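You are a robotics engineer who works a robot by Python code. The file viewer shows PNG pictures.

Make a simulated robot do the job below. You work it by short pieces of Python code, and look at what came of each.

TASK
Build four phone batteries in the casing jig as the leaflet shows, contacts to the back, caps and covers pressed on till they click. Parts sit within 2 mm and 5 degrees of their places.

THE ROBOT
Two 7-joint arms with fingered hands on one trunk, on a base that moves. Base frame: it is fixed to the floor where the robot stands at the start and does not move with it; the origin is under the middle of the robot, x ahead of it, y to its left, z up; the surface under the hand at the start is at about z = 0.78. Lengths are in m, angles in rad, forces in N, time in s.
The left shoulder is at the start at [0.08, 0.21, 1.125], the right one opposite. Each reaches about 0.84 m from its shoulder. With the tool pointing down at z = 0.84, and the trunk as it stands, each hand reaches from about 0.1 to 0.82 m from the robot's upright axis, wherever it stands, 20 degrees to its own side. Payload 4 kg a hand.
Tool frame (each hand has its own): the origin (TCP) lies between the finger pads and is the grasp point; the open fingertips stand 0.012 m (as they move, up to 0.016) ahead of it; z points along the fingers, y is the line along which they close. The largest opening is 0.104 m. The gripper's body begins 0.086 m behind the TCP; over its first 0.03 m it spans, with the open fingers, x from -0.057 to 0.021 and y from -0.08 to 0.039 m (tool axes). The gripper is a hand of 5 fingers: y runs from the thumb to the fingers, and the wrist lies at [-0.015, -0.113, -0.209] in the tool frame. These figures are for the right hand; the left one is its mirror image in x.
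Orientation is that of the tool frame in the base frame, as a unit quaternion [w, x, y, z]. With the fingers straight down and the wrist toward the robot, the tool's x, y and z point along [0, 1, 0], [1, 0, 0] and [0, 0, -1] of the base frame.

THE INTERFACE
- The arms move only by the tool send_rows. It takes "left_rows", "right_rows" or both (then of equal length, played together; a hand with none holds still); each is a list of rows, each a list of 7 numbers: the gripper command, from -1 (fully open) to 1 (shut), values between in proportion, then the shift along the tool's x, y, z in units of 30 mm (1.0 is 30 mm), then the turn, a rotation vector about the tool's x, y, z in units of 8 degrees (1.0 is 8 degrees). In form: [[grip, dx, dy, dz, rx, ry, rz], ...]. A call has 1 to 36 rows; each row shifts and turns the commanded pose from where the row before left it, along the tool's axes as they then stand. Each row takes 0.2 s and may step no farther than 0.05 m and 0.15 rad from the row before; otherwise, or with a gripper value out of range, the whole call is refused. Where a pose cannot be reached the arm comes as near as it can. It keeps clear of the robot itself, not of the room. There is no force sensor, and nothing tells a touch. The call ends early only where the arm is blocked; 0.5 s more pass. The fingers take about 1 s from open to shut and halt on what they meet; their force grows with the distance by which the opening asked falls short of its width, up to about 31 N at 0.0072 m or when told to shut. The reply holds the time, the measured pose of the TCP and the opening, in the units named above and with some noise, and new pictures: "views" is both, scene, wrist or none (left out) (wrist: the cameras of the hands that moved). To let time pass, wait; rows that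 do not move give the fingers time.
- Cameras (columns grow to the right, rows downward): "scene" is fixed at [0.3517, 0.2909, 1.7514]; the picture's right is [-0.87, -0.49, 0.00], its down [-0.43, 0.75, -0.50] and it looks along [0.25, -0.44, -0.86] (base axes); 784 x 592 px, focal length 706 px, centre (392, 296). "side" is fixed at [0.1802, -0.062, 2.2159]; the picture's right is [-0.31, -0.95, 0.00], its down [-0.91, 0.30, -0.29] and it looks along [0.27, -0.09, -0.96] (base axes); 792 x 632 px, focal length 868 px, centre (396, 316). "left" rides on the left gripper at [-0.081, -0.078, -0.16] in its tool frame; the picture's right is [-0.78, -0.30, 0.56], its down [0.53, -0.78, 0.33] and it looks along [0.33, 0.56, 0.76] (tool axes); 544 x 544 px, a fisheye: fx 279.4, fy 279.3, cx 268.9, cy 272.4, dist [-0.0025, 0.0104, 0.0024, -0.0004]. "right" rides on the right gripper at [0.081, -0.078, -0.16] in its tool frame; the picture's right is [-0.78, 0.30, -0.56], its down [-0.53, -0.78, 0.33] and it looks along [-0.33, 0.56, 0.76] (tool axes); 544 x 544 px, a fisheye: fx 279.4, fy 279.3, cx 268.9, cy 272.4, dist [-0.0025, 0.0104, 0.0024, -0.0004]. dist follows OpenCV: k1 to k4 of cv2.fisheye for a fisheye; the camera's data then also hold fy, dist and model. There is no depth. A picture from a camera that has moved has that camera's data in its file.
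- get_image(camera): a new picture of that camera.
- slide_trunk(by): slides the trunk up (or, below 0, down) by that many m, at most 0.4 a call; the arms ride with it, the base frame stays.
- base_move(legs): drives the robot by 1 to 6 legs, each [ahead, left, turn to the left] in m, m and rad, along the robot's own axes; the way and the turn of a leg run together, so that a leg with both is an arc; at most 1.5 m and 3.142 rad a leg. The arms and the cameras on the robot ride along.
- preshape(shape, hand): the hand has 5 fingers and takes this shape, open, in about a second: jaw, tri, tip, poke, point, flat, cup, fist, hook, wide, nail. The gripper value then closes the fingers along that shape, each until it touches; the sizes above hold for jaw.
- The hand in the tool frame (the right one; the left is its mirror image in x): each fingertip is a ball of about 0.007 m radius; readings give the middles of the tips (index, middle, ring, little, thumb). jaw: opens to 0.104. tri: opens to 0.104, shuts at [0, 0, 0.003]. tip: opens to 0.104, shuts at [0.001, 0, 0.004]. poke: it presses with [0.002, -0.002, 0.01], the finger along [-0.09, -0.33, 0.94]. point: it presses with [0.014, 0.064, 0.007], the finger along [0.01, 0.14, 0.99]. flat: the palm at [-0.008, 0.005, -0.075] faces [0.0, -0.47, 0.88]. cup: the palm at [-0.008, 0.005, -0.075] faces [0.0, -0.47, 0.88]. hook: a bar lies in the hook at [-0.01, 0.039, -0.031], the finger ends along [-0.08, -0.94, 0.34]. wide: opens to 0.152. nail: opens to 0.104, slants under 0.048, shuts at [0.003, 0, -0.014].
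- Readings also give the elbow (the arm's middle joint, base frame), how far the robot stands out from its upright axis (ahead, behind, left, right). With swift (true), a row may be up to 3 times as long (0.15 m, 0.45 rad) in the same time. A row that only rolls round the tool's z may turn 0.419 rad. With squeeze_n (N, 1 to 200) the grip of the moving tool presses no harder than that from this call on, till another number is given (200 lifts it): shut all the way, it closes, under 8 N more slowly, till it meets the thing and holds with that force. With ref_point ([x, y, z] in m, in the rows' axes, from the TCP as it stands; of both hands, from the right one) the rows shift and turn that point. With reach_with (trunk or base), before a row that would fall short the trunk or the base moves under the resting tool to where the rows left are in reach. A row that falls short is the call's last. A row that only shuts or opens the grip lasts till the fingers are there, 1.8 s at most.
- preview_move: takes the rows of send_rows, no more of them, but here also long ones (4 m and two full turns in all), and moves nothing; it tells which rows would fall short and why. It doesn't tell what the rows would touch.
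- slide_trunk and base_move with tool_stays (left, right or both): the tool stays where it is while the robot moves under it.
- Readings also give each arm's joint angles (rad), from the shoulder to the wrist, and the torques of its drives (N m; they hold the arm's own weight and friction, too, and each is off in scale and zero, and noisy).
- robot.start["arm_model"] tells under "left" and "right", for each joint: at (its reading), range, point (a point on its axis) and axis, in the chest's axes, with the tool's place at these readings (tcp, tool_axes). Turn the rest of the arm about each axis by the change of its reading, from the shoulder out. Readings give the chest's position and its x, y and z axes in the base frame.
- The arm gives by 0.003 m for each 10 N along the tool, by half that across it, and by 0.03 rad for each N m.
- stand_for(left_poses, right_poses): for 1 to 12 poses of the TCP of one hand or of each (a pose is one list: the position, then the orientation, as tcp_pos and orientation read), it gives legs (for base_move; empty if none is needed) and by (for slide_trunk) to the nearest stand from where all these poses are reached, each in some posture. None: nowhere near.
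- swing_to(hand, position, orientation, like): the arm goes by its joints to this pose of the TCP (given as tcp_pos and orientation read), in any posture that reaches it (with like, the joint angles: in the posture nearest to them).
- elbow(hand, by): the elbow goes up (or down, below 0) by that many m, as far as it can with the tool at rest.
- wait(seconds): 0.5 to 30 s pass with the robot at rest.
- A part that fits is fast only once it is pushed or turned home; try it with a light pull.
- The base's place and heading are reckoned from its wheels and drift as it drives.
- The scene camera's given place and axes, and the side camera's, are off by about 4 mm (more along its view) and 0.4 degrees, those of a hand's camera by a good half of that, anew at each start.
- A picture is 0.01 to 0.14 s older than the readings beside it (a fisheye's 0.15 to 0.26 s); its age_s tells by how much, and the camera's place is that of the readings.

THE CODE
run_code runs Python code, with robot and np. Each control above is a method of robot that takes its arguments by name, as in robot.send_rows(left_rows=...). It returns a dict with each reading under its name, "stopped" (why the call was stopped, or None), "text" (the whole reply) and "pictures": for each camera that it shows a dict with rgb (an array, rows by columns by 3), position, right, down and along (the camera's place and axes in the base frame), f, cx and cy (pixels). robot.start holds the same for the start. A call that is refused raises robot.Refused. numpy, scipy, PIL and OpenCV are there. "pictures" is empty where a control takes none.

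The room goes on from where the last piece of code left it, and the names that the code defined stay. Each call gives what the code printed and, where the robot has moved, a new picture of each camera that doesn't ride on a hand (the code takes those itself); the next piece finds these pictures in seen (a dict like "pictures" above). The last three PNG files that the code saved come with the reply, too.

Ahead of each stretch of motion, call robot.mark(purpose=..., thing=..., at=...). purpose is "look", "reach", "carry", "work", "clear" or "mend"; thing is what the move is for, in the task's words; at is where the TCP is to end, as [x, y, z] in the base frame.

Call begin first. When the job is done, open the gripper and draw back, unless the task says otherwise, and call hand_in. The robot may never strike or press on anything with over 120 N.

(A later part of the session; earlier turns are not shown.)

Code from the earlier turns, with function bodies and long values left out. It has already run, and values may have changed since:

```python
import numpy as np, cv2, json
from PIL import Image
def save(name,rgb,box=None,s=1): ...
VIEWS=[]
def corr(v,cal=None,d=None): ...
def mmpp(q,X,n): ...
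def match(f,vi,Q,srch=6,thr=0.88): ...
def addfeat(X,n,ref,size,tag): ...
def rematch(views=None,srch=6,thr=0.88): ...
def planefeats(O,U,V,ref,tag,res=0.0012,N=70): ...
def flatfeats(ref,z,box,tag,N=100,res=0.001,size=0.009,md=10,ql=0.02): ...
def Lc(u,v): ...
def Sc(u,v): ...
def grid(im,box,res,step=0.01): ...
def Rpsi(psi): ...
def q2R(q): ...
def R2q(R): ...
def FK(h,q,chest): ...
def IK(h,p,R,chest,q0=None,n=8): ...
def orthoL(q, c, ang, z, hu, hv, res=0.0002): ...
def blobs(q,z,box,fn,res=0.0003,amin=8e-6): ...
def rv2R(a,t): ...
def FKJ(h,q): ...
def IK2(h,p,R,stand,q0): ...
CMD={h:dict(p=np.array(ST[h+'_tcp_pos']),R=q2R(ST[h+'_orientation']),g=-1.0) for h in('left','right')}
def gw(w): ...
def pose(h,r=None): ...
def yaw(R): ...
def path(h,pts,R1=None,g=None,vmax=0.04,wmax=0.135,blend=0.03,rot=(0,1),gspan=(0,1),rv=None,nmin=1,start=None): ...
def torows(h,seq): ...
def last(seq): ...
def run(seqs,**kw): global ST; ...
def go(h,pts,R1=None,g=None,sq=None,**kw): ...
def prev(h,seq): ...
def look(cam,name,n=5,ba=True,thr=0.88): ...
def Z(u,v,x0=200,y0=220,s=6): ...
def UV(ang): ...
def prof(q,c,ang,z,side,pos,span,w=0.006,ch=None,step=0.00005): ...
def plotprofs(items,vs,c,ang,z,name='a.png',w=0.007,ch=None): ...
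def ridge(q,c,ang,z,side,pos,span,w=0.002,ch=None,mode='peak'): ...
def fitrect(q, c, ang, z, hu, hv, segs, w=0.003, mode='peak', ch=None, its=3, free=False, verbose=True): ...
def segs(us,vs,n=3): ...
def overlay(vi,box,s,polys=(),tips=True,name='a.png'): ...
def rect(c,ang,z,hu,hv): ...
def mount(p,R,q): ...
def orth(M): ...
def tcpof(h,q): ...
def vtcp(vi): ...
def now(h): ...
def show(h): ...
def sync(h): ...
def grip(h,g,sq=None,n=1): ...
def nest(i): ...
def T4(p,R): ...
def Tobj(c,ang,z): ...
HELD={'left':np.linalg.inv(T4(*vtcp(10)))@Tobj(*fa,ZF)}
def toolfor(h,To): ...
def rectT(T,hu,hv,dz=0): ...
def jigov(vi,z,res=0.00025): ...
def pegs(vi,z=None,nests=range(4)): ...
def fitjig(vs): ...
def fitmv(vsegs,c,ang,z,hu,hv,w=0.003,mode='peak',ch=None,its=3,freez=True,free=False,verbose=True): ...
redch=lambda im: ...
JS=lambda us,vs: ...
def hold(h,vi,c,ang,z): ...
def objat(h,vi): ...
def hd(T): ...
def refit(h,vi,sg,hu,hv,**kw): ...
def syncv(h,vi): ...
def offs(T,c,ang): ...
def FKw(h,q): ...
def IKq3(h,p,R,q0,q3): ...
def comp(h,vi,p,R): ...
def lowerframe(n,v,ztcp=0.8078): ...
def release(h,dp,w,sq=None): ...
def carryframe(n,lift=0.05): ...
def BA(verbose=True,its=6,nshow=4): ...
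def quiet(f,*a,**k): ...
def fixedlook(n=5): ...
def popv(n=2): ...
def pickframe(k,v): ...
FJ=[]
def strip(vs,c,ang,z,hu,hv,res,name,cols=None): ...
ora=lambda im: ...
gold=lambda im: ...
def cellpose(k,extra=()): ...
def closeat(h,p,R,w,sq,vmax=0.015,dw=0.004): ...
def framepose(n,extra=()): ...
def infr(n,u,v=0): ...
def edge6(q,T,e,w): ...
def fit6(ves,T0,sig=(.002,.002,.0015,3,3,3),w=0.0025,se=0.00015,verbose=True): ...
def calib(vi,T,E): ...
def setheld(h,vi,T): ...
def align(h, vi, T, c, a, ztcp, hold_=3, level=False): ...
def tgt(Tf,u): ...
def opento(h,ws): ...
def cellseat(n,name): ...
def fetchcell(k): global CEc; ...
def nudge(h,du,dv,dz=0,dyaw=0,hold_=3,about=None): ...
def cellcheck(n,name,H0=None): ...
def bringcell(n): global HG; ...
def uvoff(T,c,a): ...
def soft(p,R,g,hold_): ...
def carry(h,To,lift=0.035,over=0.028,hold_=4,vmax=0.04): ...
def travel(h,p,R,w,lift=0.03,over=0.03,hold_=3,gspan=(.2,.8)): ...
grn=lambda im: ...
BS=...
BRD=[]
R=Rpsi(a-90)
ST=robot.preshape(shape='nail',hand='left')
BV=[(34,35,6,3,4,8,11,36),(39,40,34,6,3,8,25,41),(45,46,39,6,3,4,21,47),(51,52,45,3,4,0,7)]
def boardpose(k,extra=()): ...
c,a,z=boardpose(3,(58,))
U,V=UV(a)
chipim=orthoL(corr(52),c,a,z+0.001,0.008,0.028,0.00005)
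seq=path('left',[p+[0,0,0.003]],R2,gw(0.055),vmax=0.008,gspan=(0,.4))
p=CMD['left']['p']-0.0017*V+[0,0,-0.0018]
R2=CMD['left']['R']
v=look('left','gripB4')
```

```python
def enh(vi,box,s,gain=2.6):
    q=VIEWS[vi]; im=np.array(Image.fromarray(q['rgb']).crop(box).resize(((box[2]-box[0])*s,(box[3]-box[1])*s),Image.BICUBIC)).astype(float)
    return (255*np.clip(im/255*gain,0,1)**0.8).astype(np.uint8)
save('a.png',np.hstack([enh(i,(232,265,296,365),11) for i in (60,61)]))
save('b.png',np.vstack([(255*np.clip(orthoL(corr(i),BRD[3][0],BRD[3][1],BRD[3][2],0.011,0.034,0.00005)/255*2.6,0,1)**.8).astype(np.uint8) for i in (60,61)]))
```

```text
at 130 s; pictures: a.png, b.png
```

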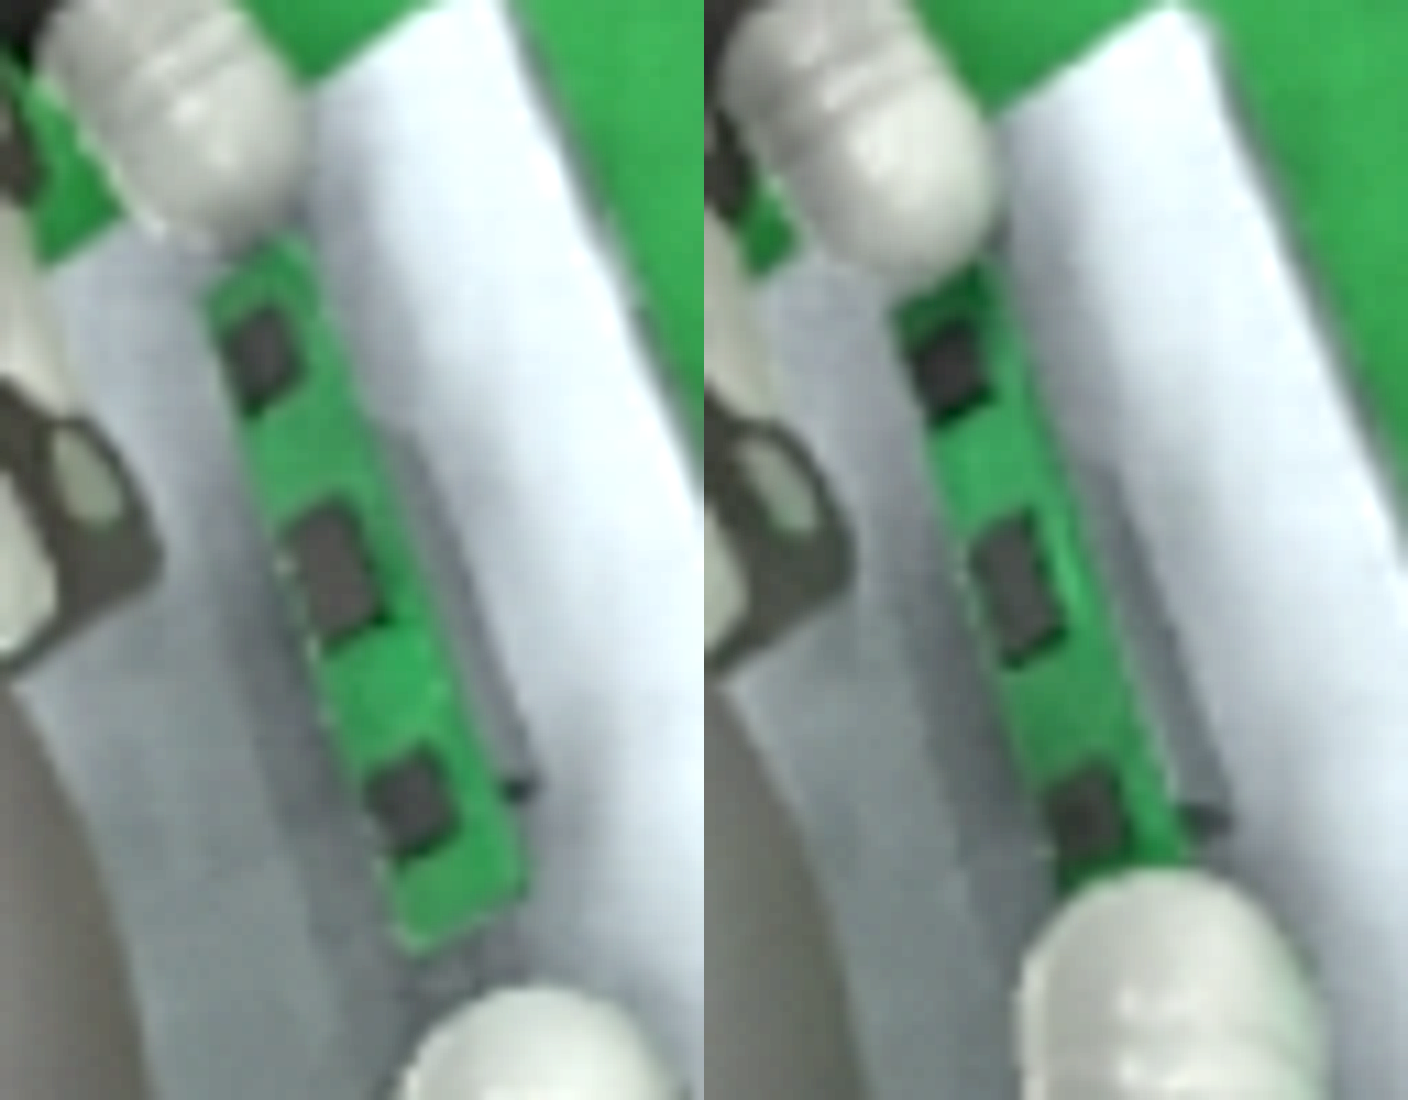

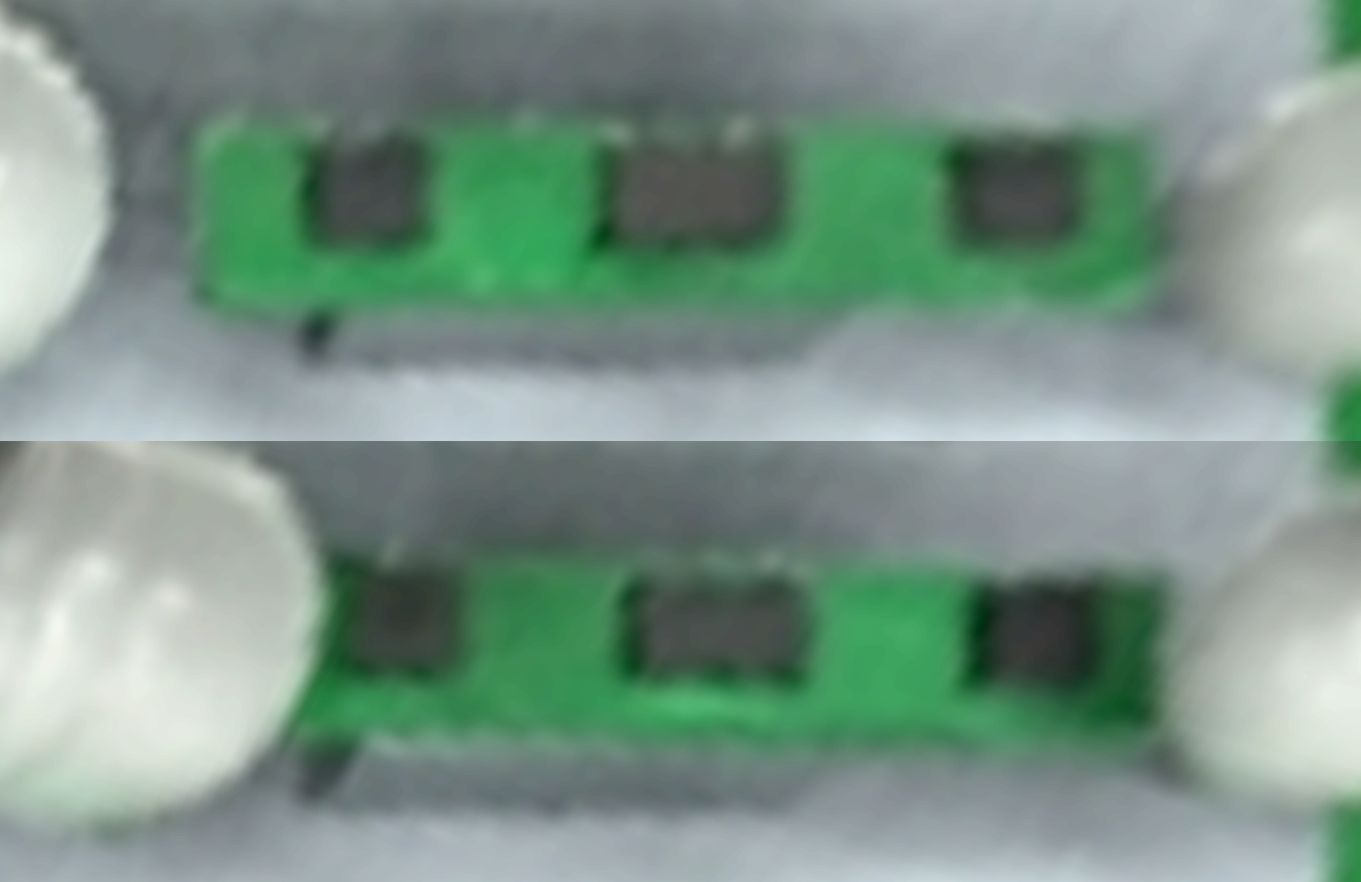

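```python
c4=np.array(BRD[3][0]); robot.mark(purpose="carry",thing="board 4 into the slot of frame 4",at=[0.4925,-0.352,0.80])
p=CMD['left']['p']; g=CMD['left']['g']
run({'left':[(p+[0,0,z],R2,g) for z in (0.001,0.0025,0.004,0.005,0.005,0.005)]}); print(ST['left_fingertips'],ST['left_gripper_width'])
v=look('left','liftB4'); VIEWS[v]['tcp']=vtcp(v); print(vtcp(v)[0])
save('a.png',np.hstack([enh(i,(232,265,296,365),11) for i in (61,v)]))
```

```text
left t 131.6 p [ 0.5668 -0.3362  0.7919] yaw -101.85 err mm [ 1.7  0.3 -0.1] deg [ 0.02  0.03 -0.08] w 0.042 stop None
[[-0.001, 0.0281, -0.0148], [0.0089, -0.0039, -0.053], [0.0249, -0.0061, -0.06], [0.036, -0.0068, -0.0661], [-0.0012, -0.0295, -0.0145]] 0.042
62 liftB4 51 0.11 [-0.7  2.1 -0.6  0.6 -0.  -0. ]
[ 0.56618252 -0.33561853  0.79139674]
at 132 s; pictures: scene, side, a.png
```

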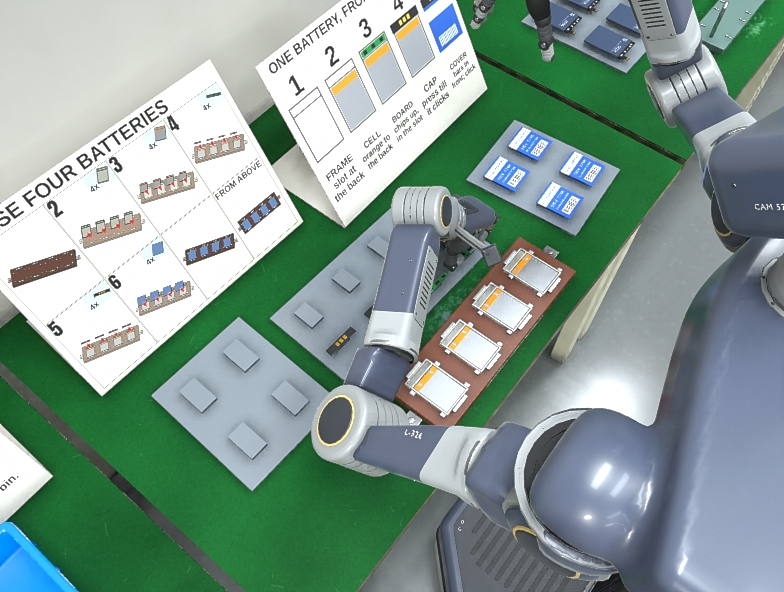

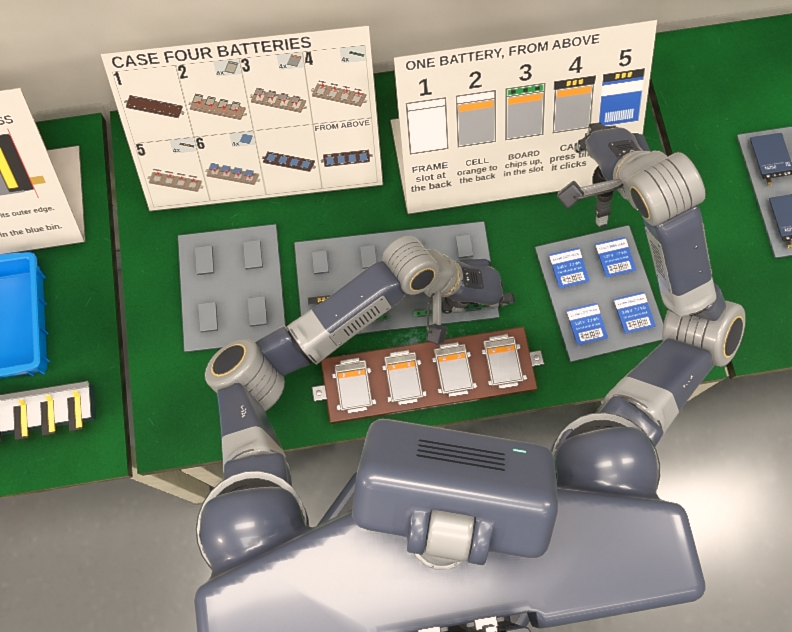

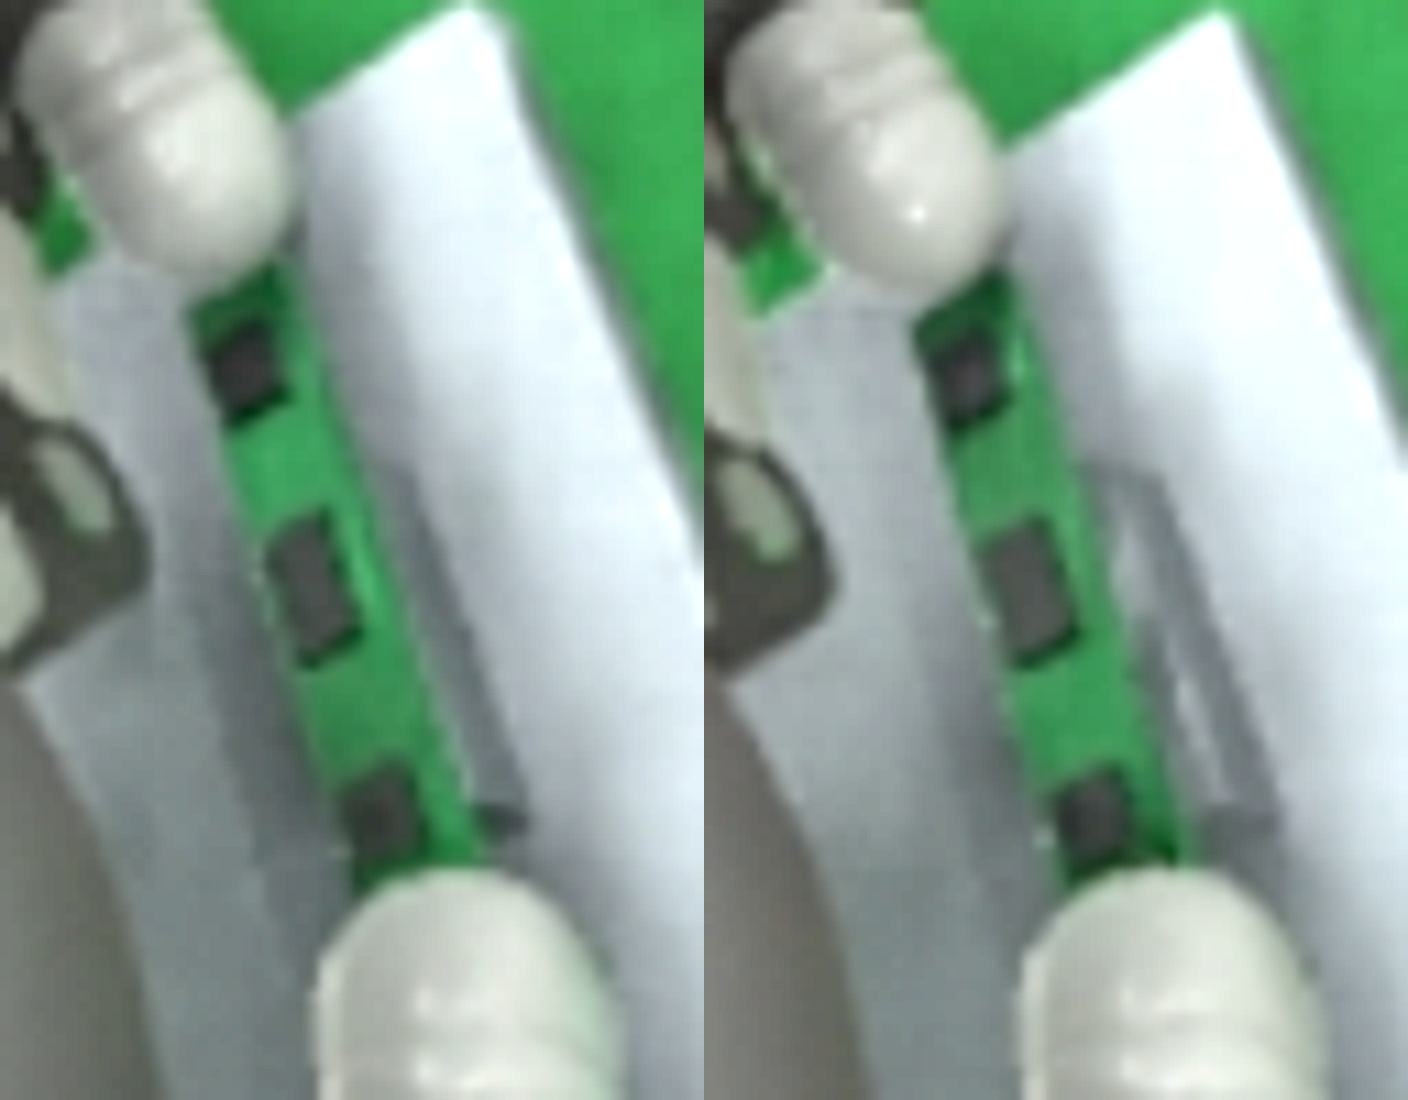

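```python
p=CMD['left']['p']
run({'left':[(p+[0,0,z],R2,g) for z in (0.003,0.008,0.013,0.016,0.016,0.016)]}); print(ST['left_fingertips'],ST['left_gripper_width'])
v=look('left','liftB4b'); VIEWS[v]['tcp']=vtcp(v); print(vtcp(v)[0])
save('a.png',np.hstack([enh(i,(232,265,296,365),11,2.0) for i in (62,v)]))
```

```text
left t 132.9 p [ 0.566  -0.3367  0.8062] yaw -101.67 err mm [ 0.9 -0.2 -1.8] deg [0.08 0.1  0.1 ] w 0.042 stop None
[[-0.001, 0.0281, -0.0148], [0.0089, -0.0039, -0.053], [0.0249, -0.0061, -0.06], [0.036, -0.0068, -0.0661], [-0.0012, -0.0295, -0.0145]] 0.042
63 liftB4b 51 0.12 [ 1.1  0.9  1.7 -0.9 -0.4 -0.6]
[ 0.56603748 -0.33711382  0.8072692 ]
at 133 s; pictures: scene, side, a.png
```

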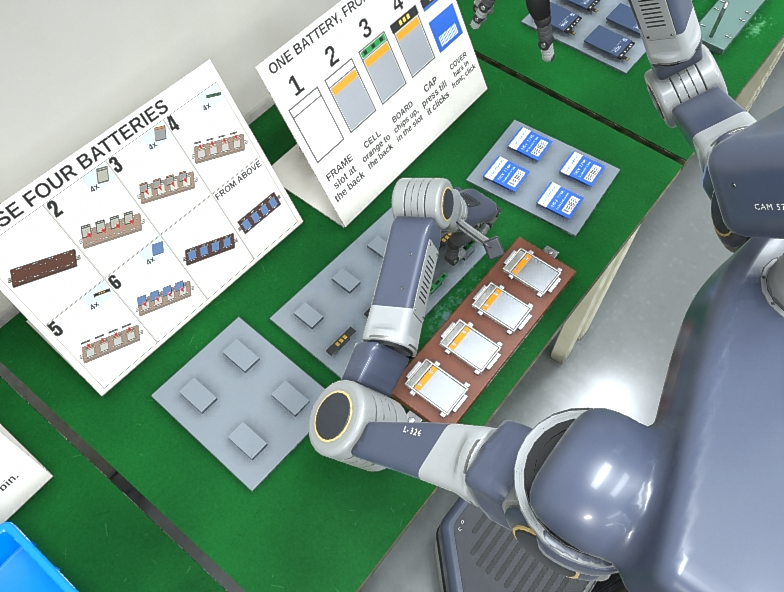

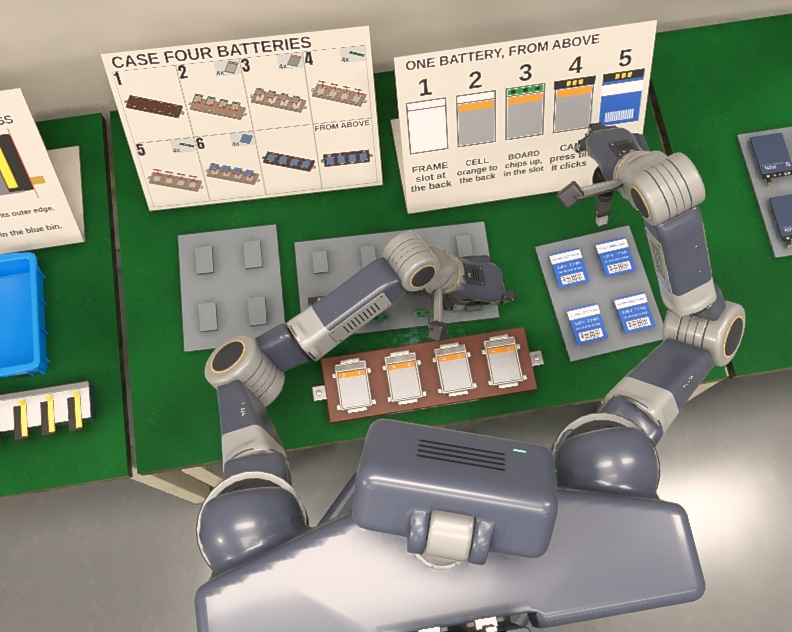

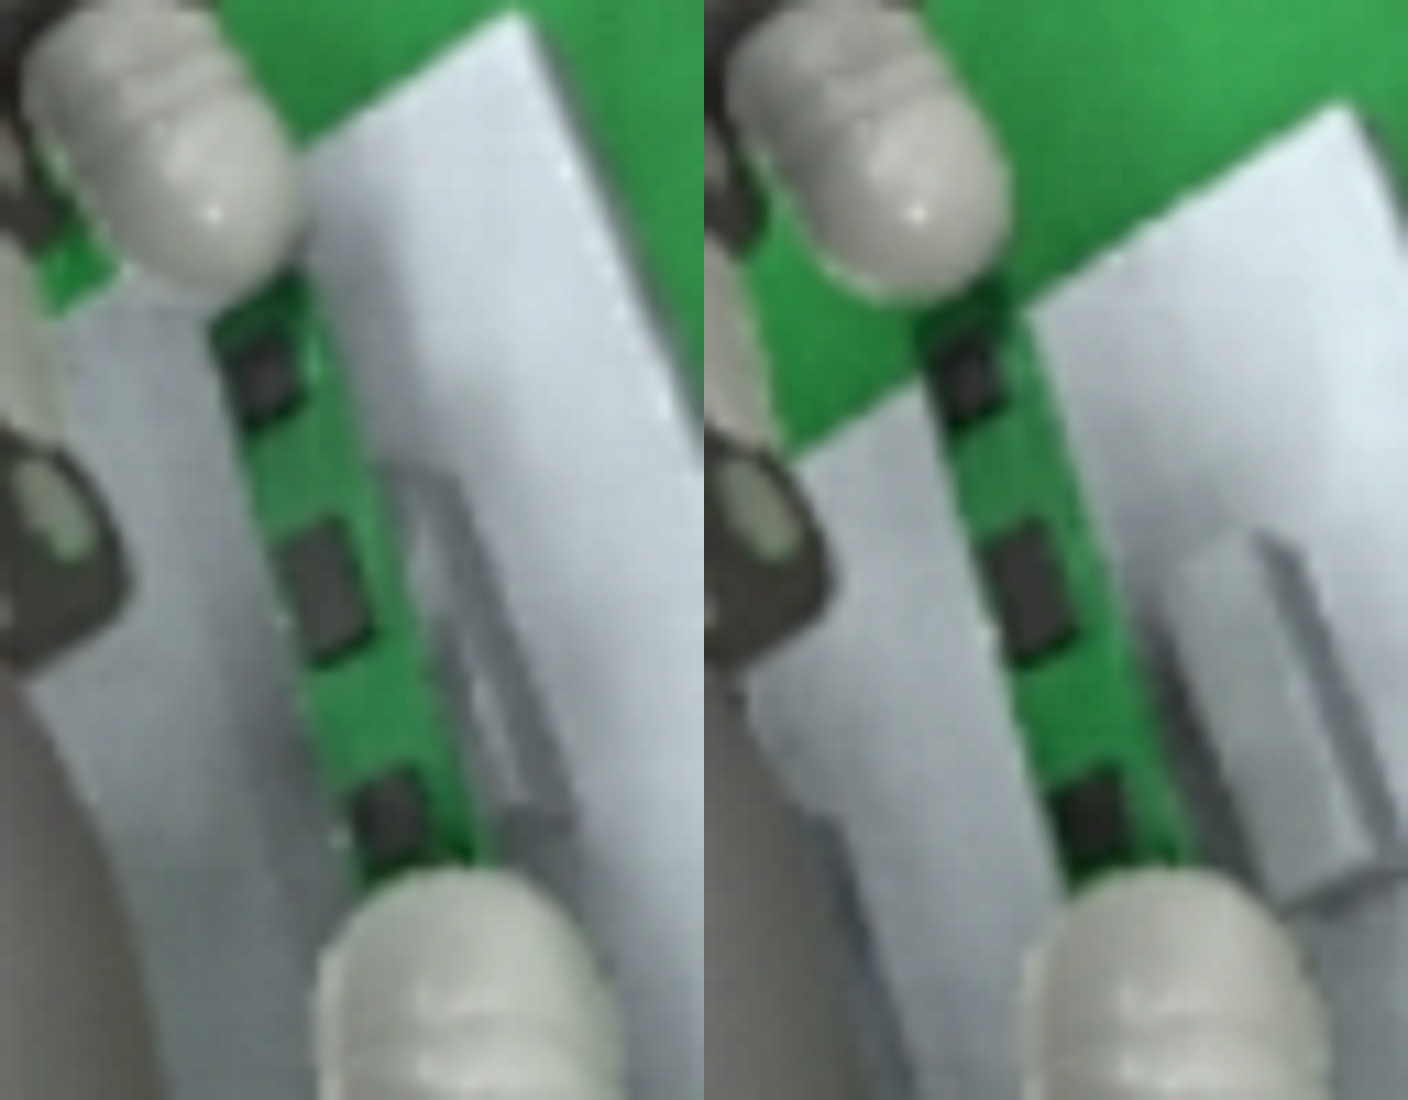

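```python
gch=lambda im: 60*np.log(im[...,1]+8)
def chipedges():
    E=[]
    for v0,v1 in ((.0130,.0187),(-.0048,.0042),(-.0195,-.0134)):
        E+=[('v',v1,(-.0015,.0015),'up',gch,.001),('v',v0,(-.0015,.0015),'down',gch,.001),('u',-.0027,(v0+.001,v1-.001),'down',gch,.001)]
    for s in((.006,.012),(-.012,-.006)): E+=[('u',.004,s,'down',grn,0),('u',-.0047,s,'up',grn,0)]
    return E
BEc=calib(60,Tobj(*boardpose(3)),chipedges()); print([round(e[1]*1e3,2) for e in BEc])
HG=np.linalg.inv(T4(*vtcp(61)))@Tobj(*BRD[3]); print(HG[:3,3])
BSIG=(.00025,.0015,.0015,4,6,.5)
for vi in (61,62,63):
    T=fit6([(vi,BEc)],T4(*vtcp(vi))@HG,sig=BSIG,se=0.0001)
    T_=fit6([(vi,BEc)],T4(*vtcp(vi))@HG,sig=(.002,.002,.003,6,8,3),se=0.0001)
setheld('left',63,T); print(HELD['left'].round(4))
SV=[58,59,60,61,62,63]
SS=[('u',1,s) for s in((-.022,-.016),(.016,.022),(-.008,.008))]+[('u',1,s,.0265,'peak') for s in((-.02,-.008),(-.008,.008),(.008,.02))]+[('v',sg,s) for sg in(1,-1) for s in((.028,.036),(-.01,.012),(-.028,-.01))]
for vs in (SV[:2],SV[2:],[39,45,46,51,52]): fitmv([(i,SS) for i in vs],*FJ[3],.0375,.025,freez=False)
print(FJ[3])
```

```text
[np.float64(19.3), np.float64(13.0), np.float64(-2.1), np.float64(4.7), np.float64(-4.75), np.float64(-2.15), np.float64(-12.9), np.float64(-19.35), np.float64(-2.1), np.float64(4.5), np.float64(-4.15), np.float64(4.55), np.float64(-4.55)]
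[-0.00004901  0.00029326 -0.00880745]
  fit6 d mm [ 0.01 -0.82  0.69] deg [1.84 0.98 0.11] res [ 0.5 -0.2 -0.  -0.  -0.   0.   0.1 -0.1  0.   0.1 -0.1 -0.1  0.1]
  fit6 d mm [-0.51 -0.32  1.62] deg [2.43 1.85 0.49] res [ 0.5 -0.3 -0.  -0.   0.   0.   0.1 -0.1  0.   0.1 -0.1 -0.1  0.1]
  fit6 d mm [-0.07 -0.71 -0.58] deg [ 3.98 -0.56 -0.29] res [ 0.1 -0.2 -0.  -0.  -0.  -0.1  0.1 -0.  -0.1  0.1  0.1 -0.   0.4]
  fit6 d mm [ 0.07 -0.84 -0.82] deg [ 3.79 -0.76 -0.49] res [ 0.1 -0.1 -0.1  0.  -0.1 -0.1  0.1 -0.1 -0.1  0.   0.  -0.   0.4]
  fit6 d mm [-0.03 -0.61 -0.32] deg [ 4.33  3.62 -0.05] res [-0.  -0.1  0.2  0.  -0.  -0.2  0.1 -0.1  0.4  0.1 -0.7 -0.1  0. ]
  fit6 d mm [-0.17 -0.45 -0.03] deg [ 4.41  4.   -0.02] res [-0.  -0.1  0.1  0.   0.  -0.3  0.1 -0.1  0.4  0.1 -0.8 -0.1  0. ]
[[ 0.9981  0.0013  0.062  -0.0001]
 [-0.0035 -0.9971  0.076   0.0009]
 [ 0.062  -0.0761 -0.9952 -0.0085]
 [ 0.      0.      0.      1.    ]]
fit [ 0.4605 -0.3471] -9.27 z 0.802 h 37.5 25.0 n 24 mad 0.05 out 0
fit [ 0.4605 -0.3469] -9.28 z 0.802 h 37.5 25.0 n 48 mad 0.08 out 0
fit [ 0.4605 -0.3471] -9.24 z 0.802 h 37.5 25.0 n 60 mad 0.05 out 2
(array([ 0.46060577, -0.34740132]), np.float64(-9.096166609290387), np.float64(0.8020425976002947))
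at 133 s; pictures: none, as the robot has not moved
```

```python
FJ[3]=fitmv([(i,SS) for i in SV+[45,46,51,52]],*FJ[3],.0375,.025,freez=False)
def flat(T):  # same place and heading, level
    return Tobj(T[:2,3],hd(T),T[2,3])
def carryflat(h,c,a,ztcp,lift,over,hold_=4,vmax=0.03,first=()):
    Tc=T4(CMD[h]['p'],CMD[h]['R']); To=Tc@HELD[h]; Rz=rv2R([0,0,1],np.radians((a-hd(To)+180)%360-180))
    R=Rz@Tc[:3,:3]; p=np.r_[c,0]+Rz@(Tc[:3,3]-To[:3,3]); p[2]=ztcp; p0=CMD[h]['p']; g=CMD[h]['g']; R0=CMD[h]['R']
    seq=[(p0+[0,0,z],R0,g) for z in first]; st=last(seq) if seq else None
    run({h:seq+path(h,([p0+[0,0,lift]] if lift else [])+[p+[0,0,over],p+[0,0,.0045]],R,rot=(.1,.85),blend=0.012,vmax=vmax,start=st)+soft(p,R,g,hold_)[1:]})
US=0.032
c,a,z=infr(3,US); carryflat('left',c-[0.0008,0],a,0.8025,0,0.009)
SE=[('u',.0265,s,'peak',None) for s in((-.02,-.008),(-.008,.004),(.004,.016))]+[('v',sg*.025,s,'peak',None) for sg in(1,-1) for s in((-.03,-.012),(-.012,.004),(.004,.016))]+[('u',-.0375,s,'peak',None) for s in((-.022,-.008),(.008,.022))]
def boardcheck(n,name):
    v=look('left',name); T=fit6([(v,BEc)],T4(*vtcp(v))@HG,sig=BSIG,se=0.0001); setheld('left',v,T)
    Tf=fit6([(v,SE)],Tobj(*FJ[n]),sig=(.0006,.0006,.00005,.01,.01,.3)); offs(T,*tgt(Tf,US)); print('  tcp',vtcp(v)[0].round(4),'rim',round(FJ[n][2],4),'w',ST['left_gripper_width'])
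    overlay(v,(225,255,335,385),10,[rectT(T,.004,.0235),rectT(Tf@T4([US,0,0],np.eye(3)),.0047,.0242)],tips=False)
    save('b.png',enh(v,(225,255,335,385),10,1.5))
    return v,T,Tf
v,T,Tf=boardcheck(3,'hovB4')
```

```text
fit [ 0.4605 -0.347 ] -9.28 z 0.802 h 37.5 25.0 n 120 mad 0.1 out 0
left t 135.0 p [ 0.4912 -0.3517  0.8024] yaw -99.53 err mm [-0.3 -0.3 -0.1] deg [ 0.15  0.22 -0.05] w 0.0419 stop None
64 hovB4 37 0.1 [-1.9  0.  -1.5  0.5  0.1 -0.5]
  fit6 d mm [ 0.07 -0.81 -1.56] deg [3.39 0.03 0.91] res [-0.2  0.   0.3  0.1  0.  -0.3  0.   0.   0.3 -0.  -0.4  0.   0. ]
  fit6 d mm [-0.12 -0.49 -0.01] deg [0.   0.   0.05] res [-0.  -0.1 -0.  -0.1 -0.1 -0.1  0.   0.   0.   0.1  0. ]
  off u,v mm -1.11 0.58 deg 0.86 z 0.8096 tilt [-0.41 -3.52]
  tcp [ 0.491  -0.3508  0.8024] rim 0.802 w 0.0419
at 135 s; pictures: scene, side, a.png, b.png
```

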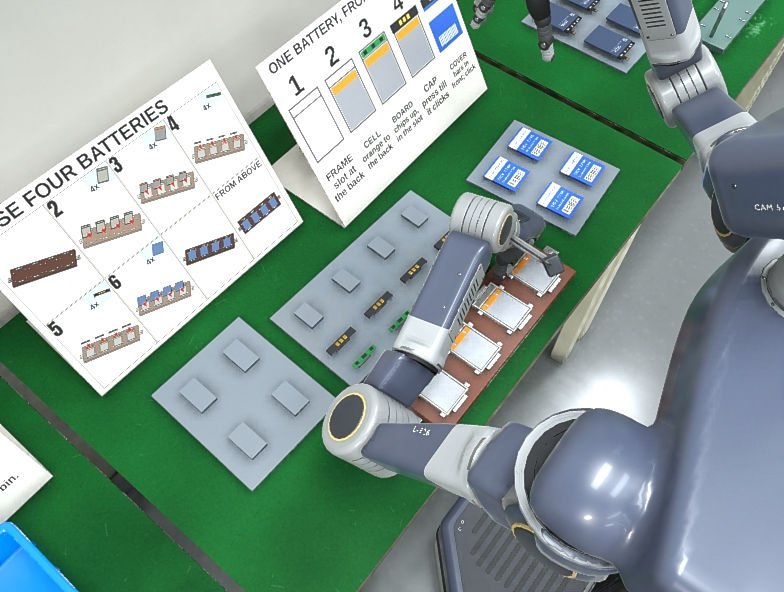

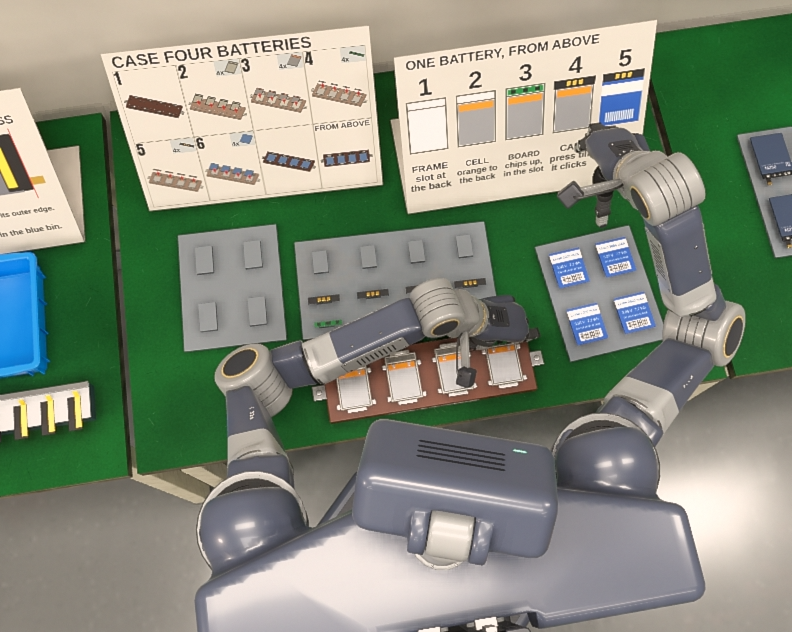

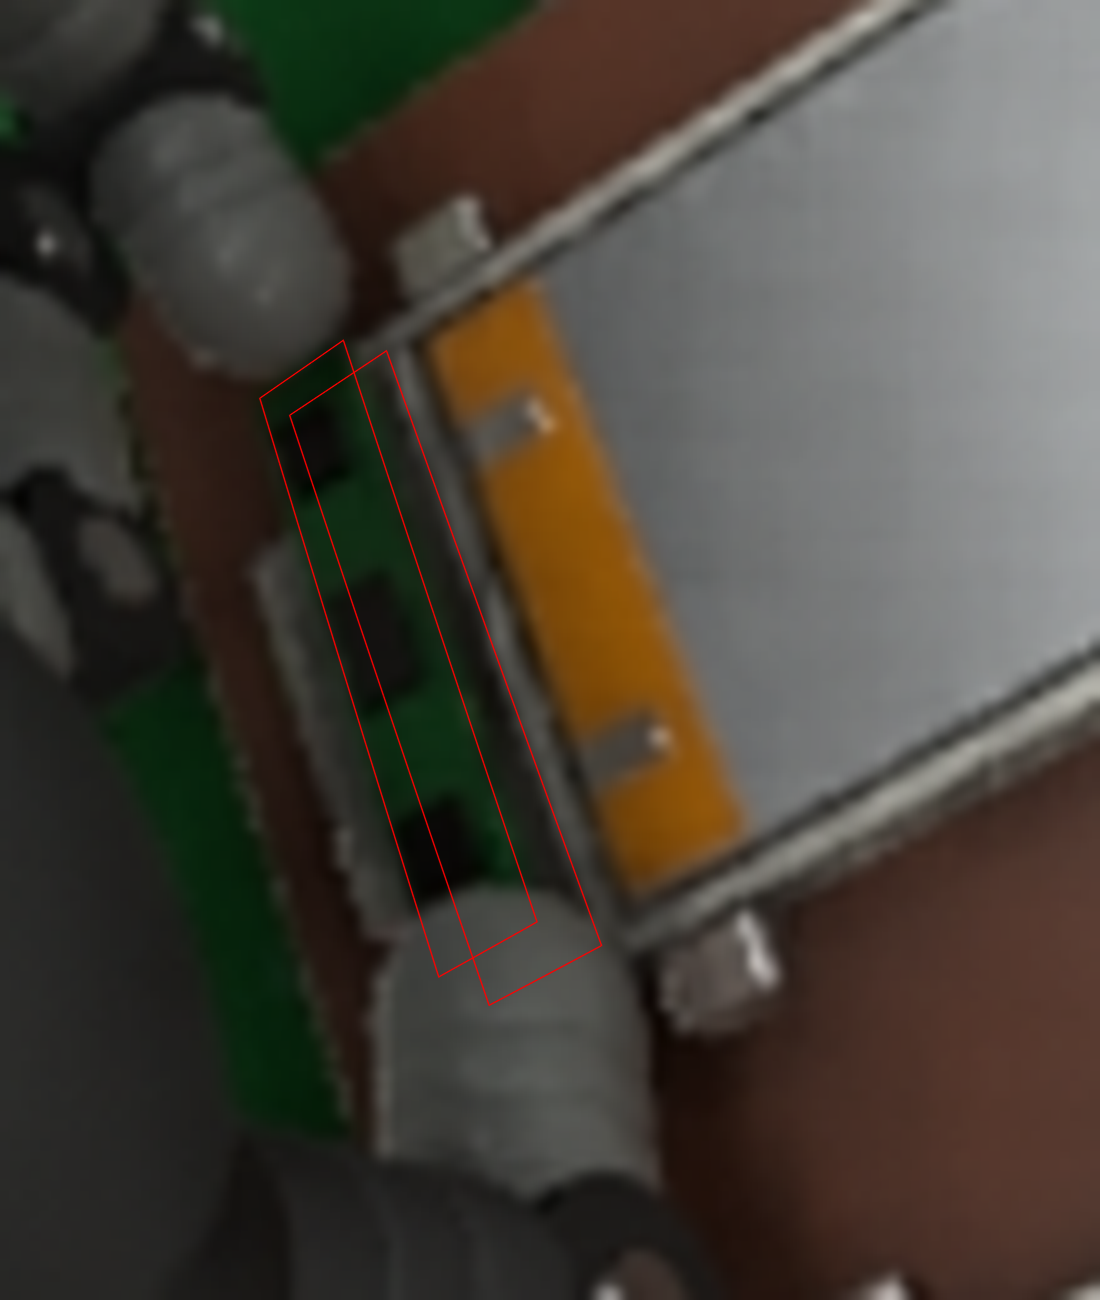

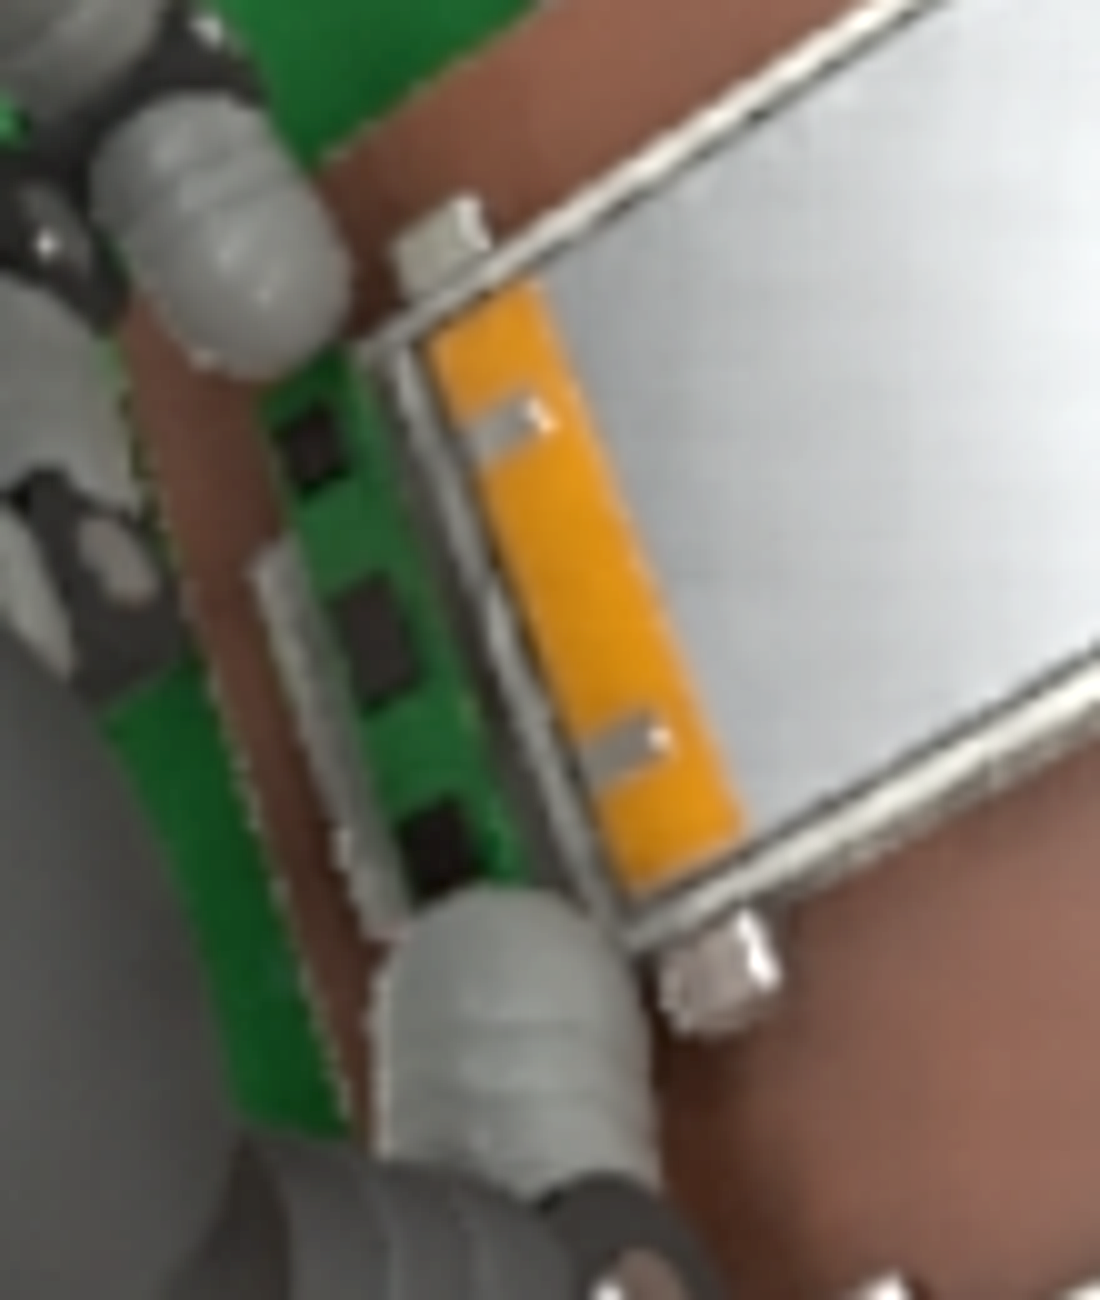

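```python
import inspect
v,T,Tf=boardcheck(3,'hovB4b')
save('c.png',VIEWS[v]['rgb'])
print(T[:3,3], T[:3,2], ST['left_fingertips'])
```

```text
65 hovB4b 37 0.09 [-1.8 -0.  -1.5  0.5  0.1 -0.5]
  fit6 d mm [ 0.11 -0.73 -1.46] deg [3.56 3.28 0.96] res [-0.2 -0.   0.2  0.1  0.  -0.5  0.   0.   0.1 -0.1 -0.6  0.   0.1]
  fit6 d mm [-0.1  -0.51 -0.01] deg [0.   0.   0.03] res [ 0.  -0.1 -0.1 -0.1 -0.1 -0.   0.1  0.   0.   0.1  0. ]
  off u,v mm -1.08 0.66 deg 1.04 z 0.8097 tilt [ 2.78 -4.18]
  tcp [ 0.491  -0.3508  0.8024] rim 0.802 w 0.0419
[ 0.49094149 -0.35183066  0.80971622] [ 0.04850559 -0.0728849   0.99616013] [[-0.001, 0.0281, -0.0148], [0.0089, -0.0039, -0.053], [0.0249, -0.0061, -0.06], [0.036, -0.0068, -0.0661], [-0.0022, -0.0294, -0.014]]
at 135 s; pictures: a.png, b.png, c.png
```

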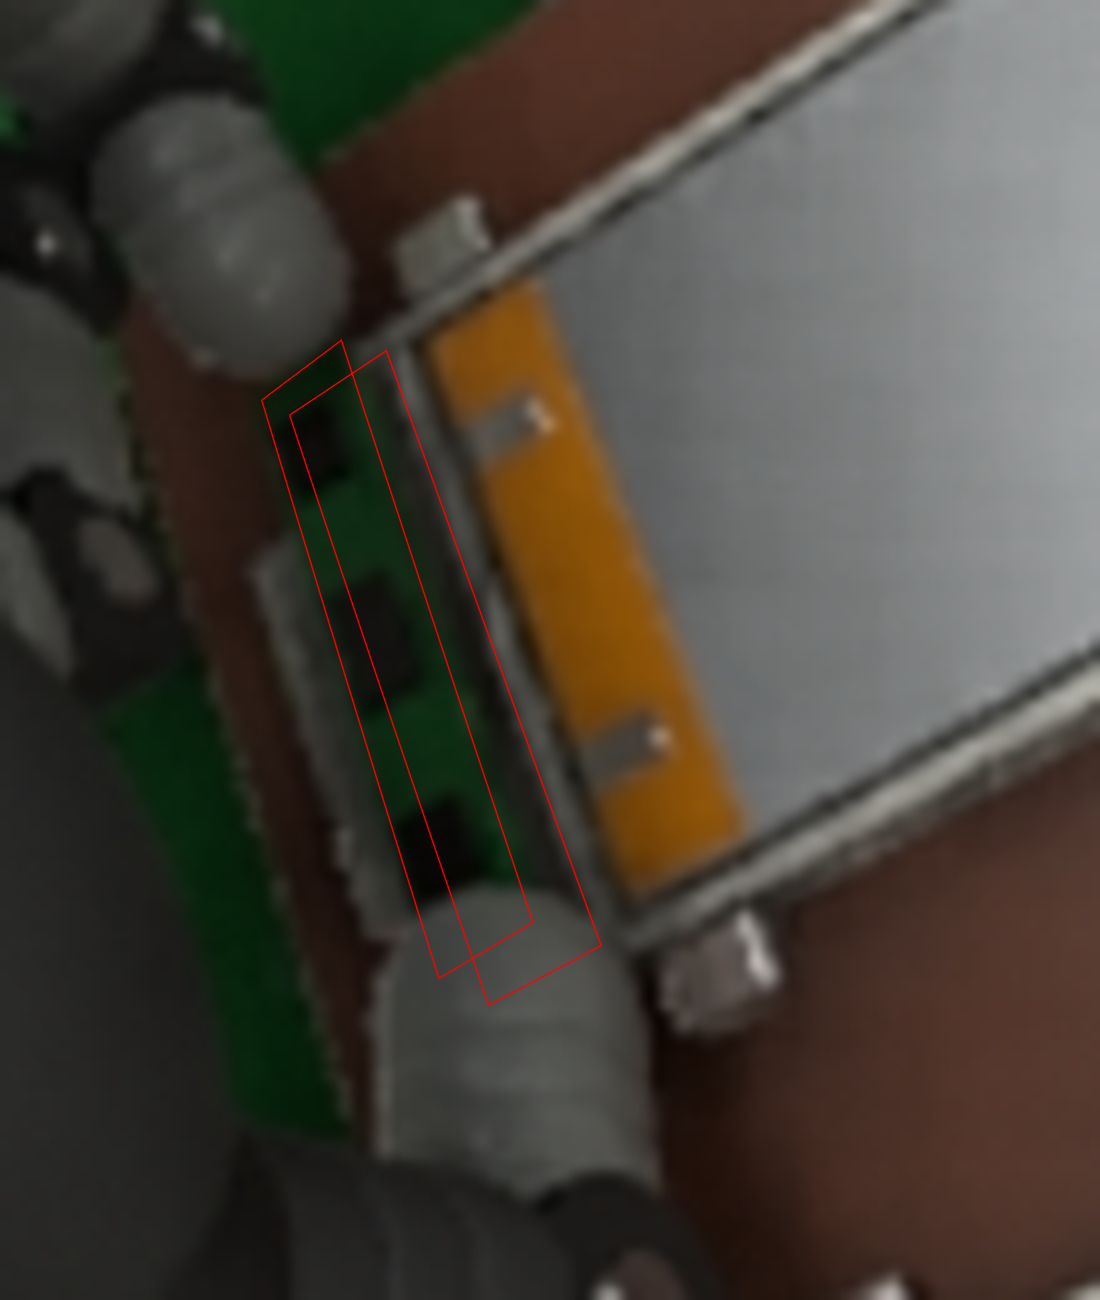

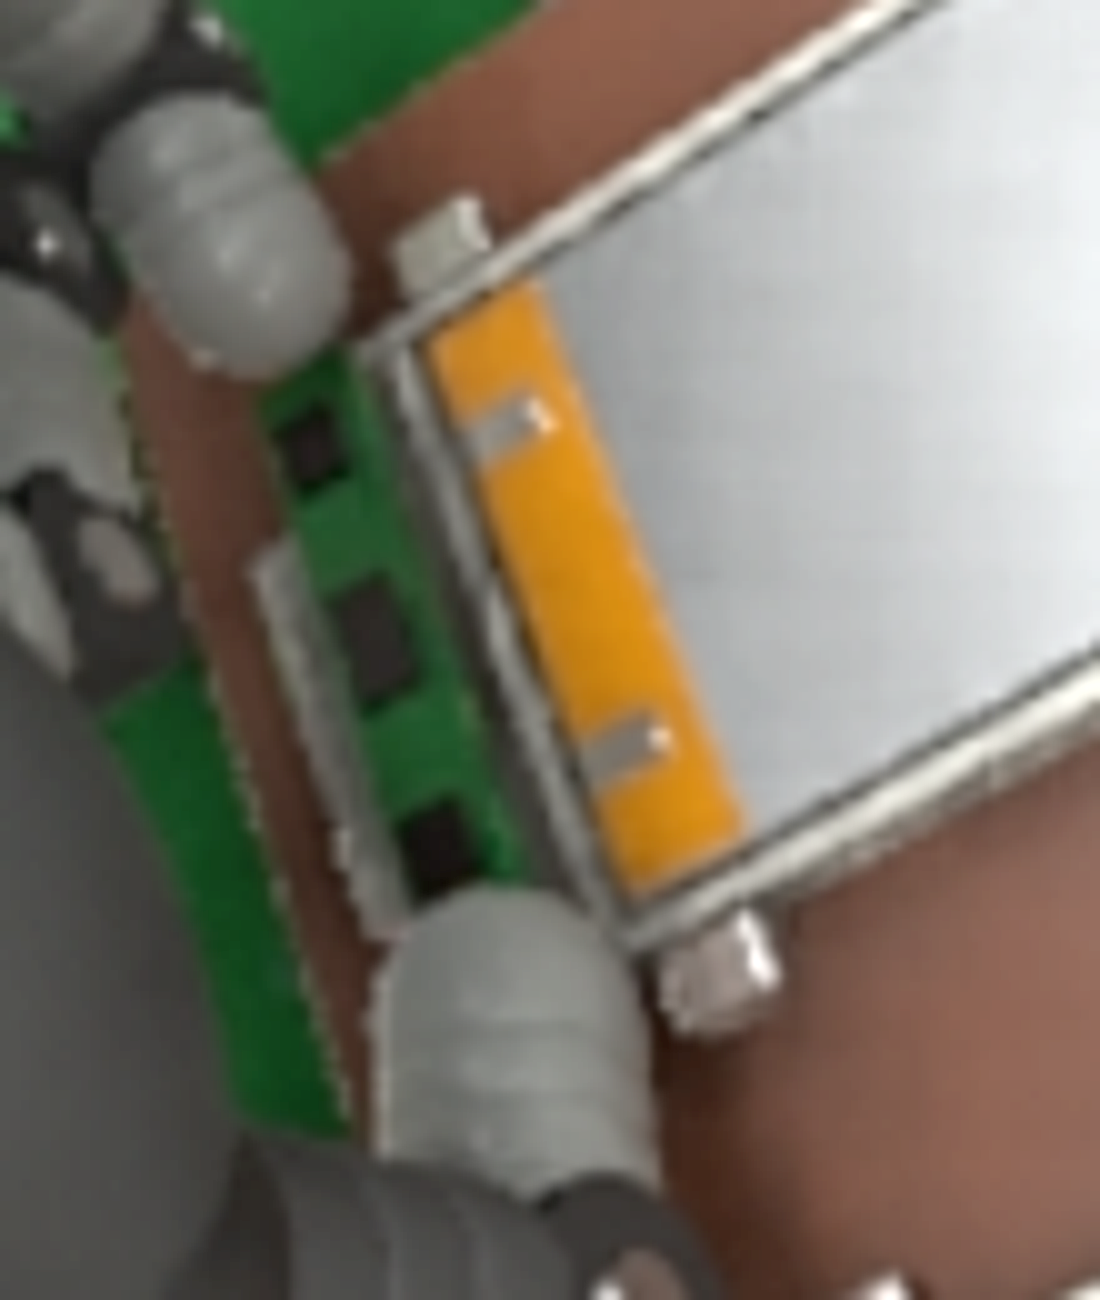

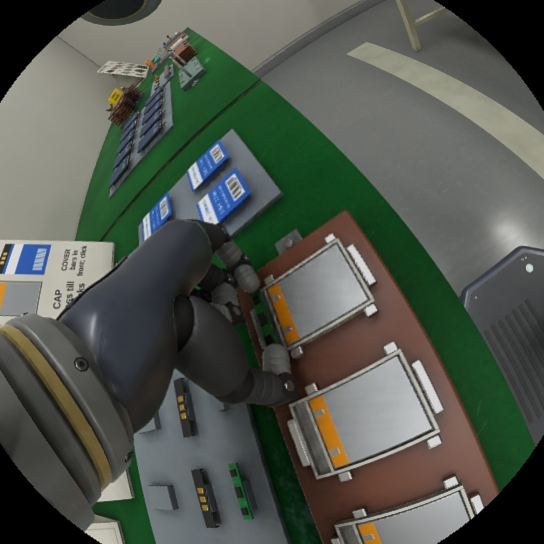

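```python
c_,a_=tgt(Tf,US)
robot.mark(purpose='carry',thing='board 4',at=[float(c_[0]),float(c_[1]),0.798])
align('left',v,T,c_,a_+0.4,0.7980,hold_=4)
v,T,Tf=boardcheck(3,'lowB4')
```

```text
left t 136.3 p [ 0.4916 -0.3508  0.798 ] yaw -99.96 err mm [-0.9  1.3 -0.1] deg [-0.08  0.11  0.16] w 0.0419 stop None
66 lowB4 37 0.11 [ 1.3 -2.4  0.4 -1.  -0.5  1.2]
  fit6 d mm [ 0.04 -0.84 -1.63] deg [ 3.43 -1.8   0.84] res [-0.1  0.1 -0.   0.  -0.1 -0.1  0.   0.   0.8  0.1 -0.1 -0.2  0.9]
  fit6 d mm [-0.08 -0.14 -0.01] deg [0.   0.   0.02] res [-0.  -0.2 -0.1 -0.  -0.1 -0.1  0.1  0.   0.   0.1  0.1]
  off u,v mm 0.47 -1.42 deg 0.21 z 0.8053 tilt [-2.44 -2.82]
  tcp [ 0.4924 -0.3527  0.7982] rim 0.802 w 0.0419
at 136 s; pictures: scene, side, a.png, b.png
```

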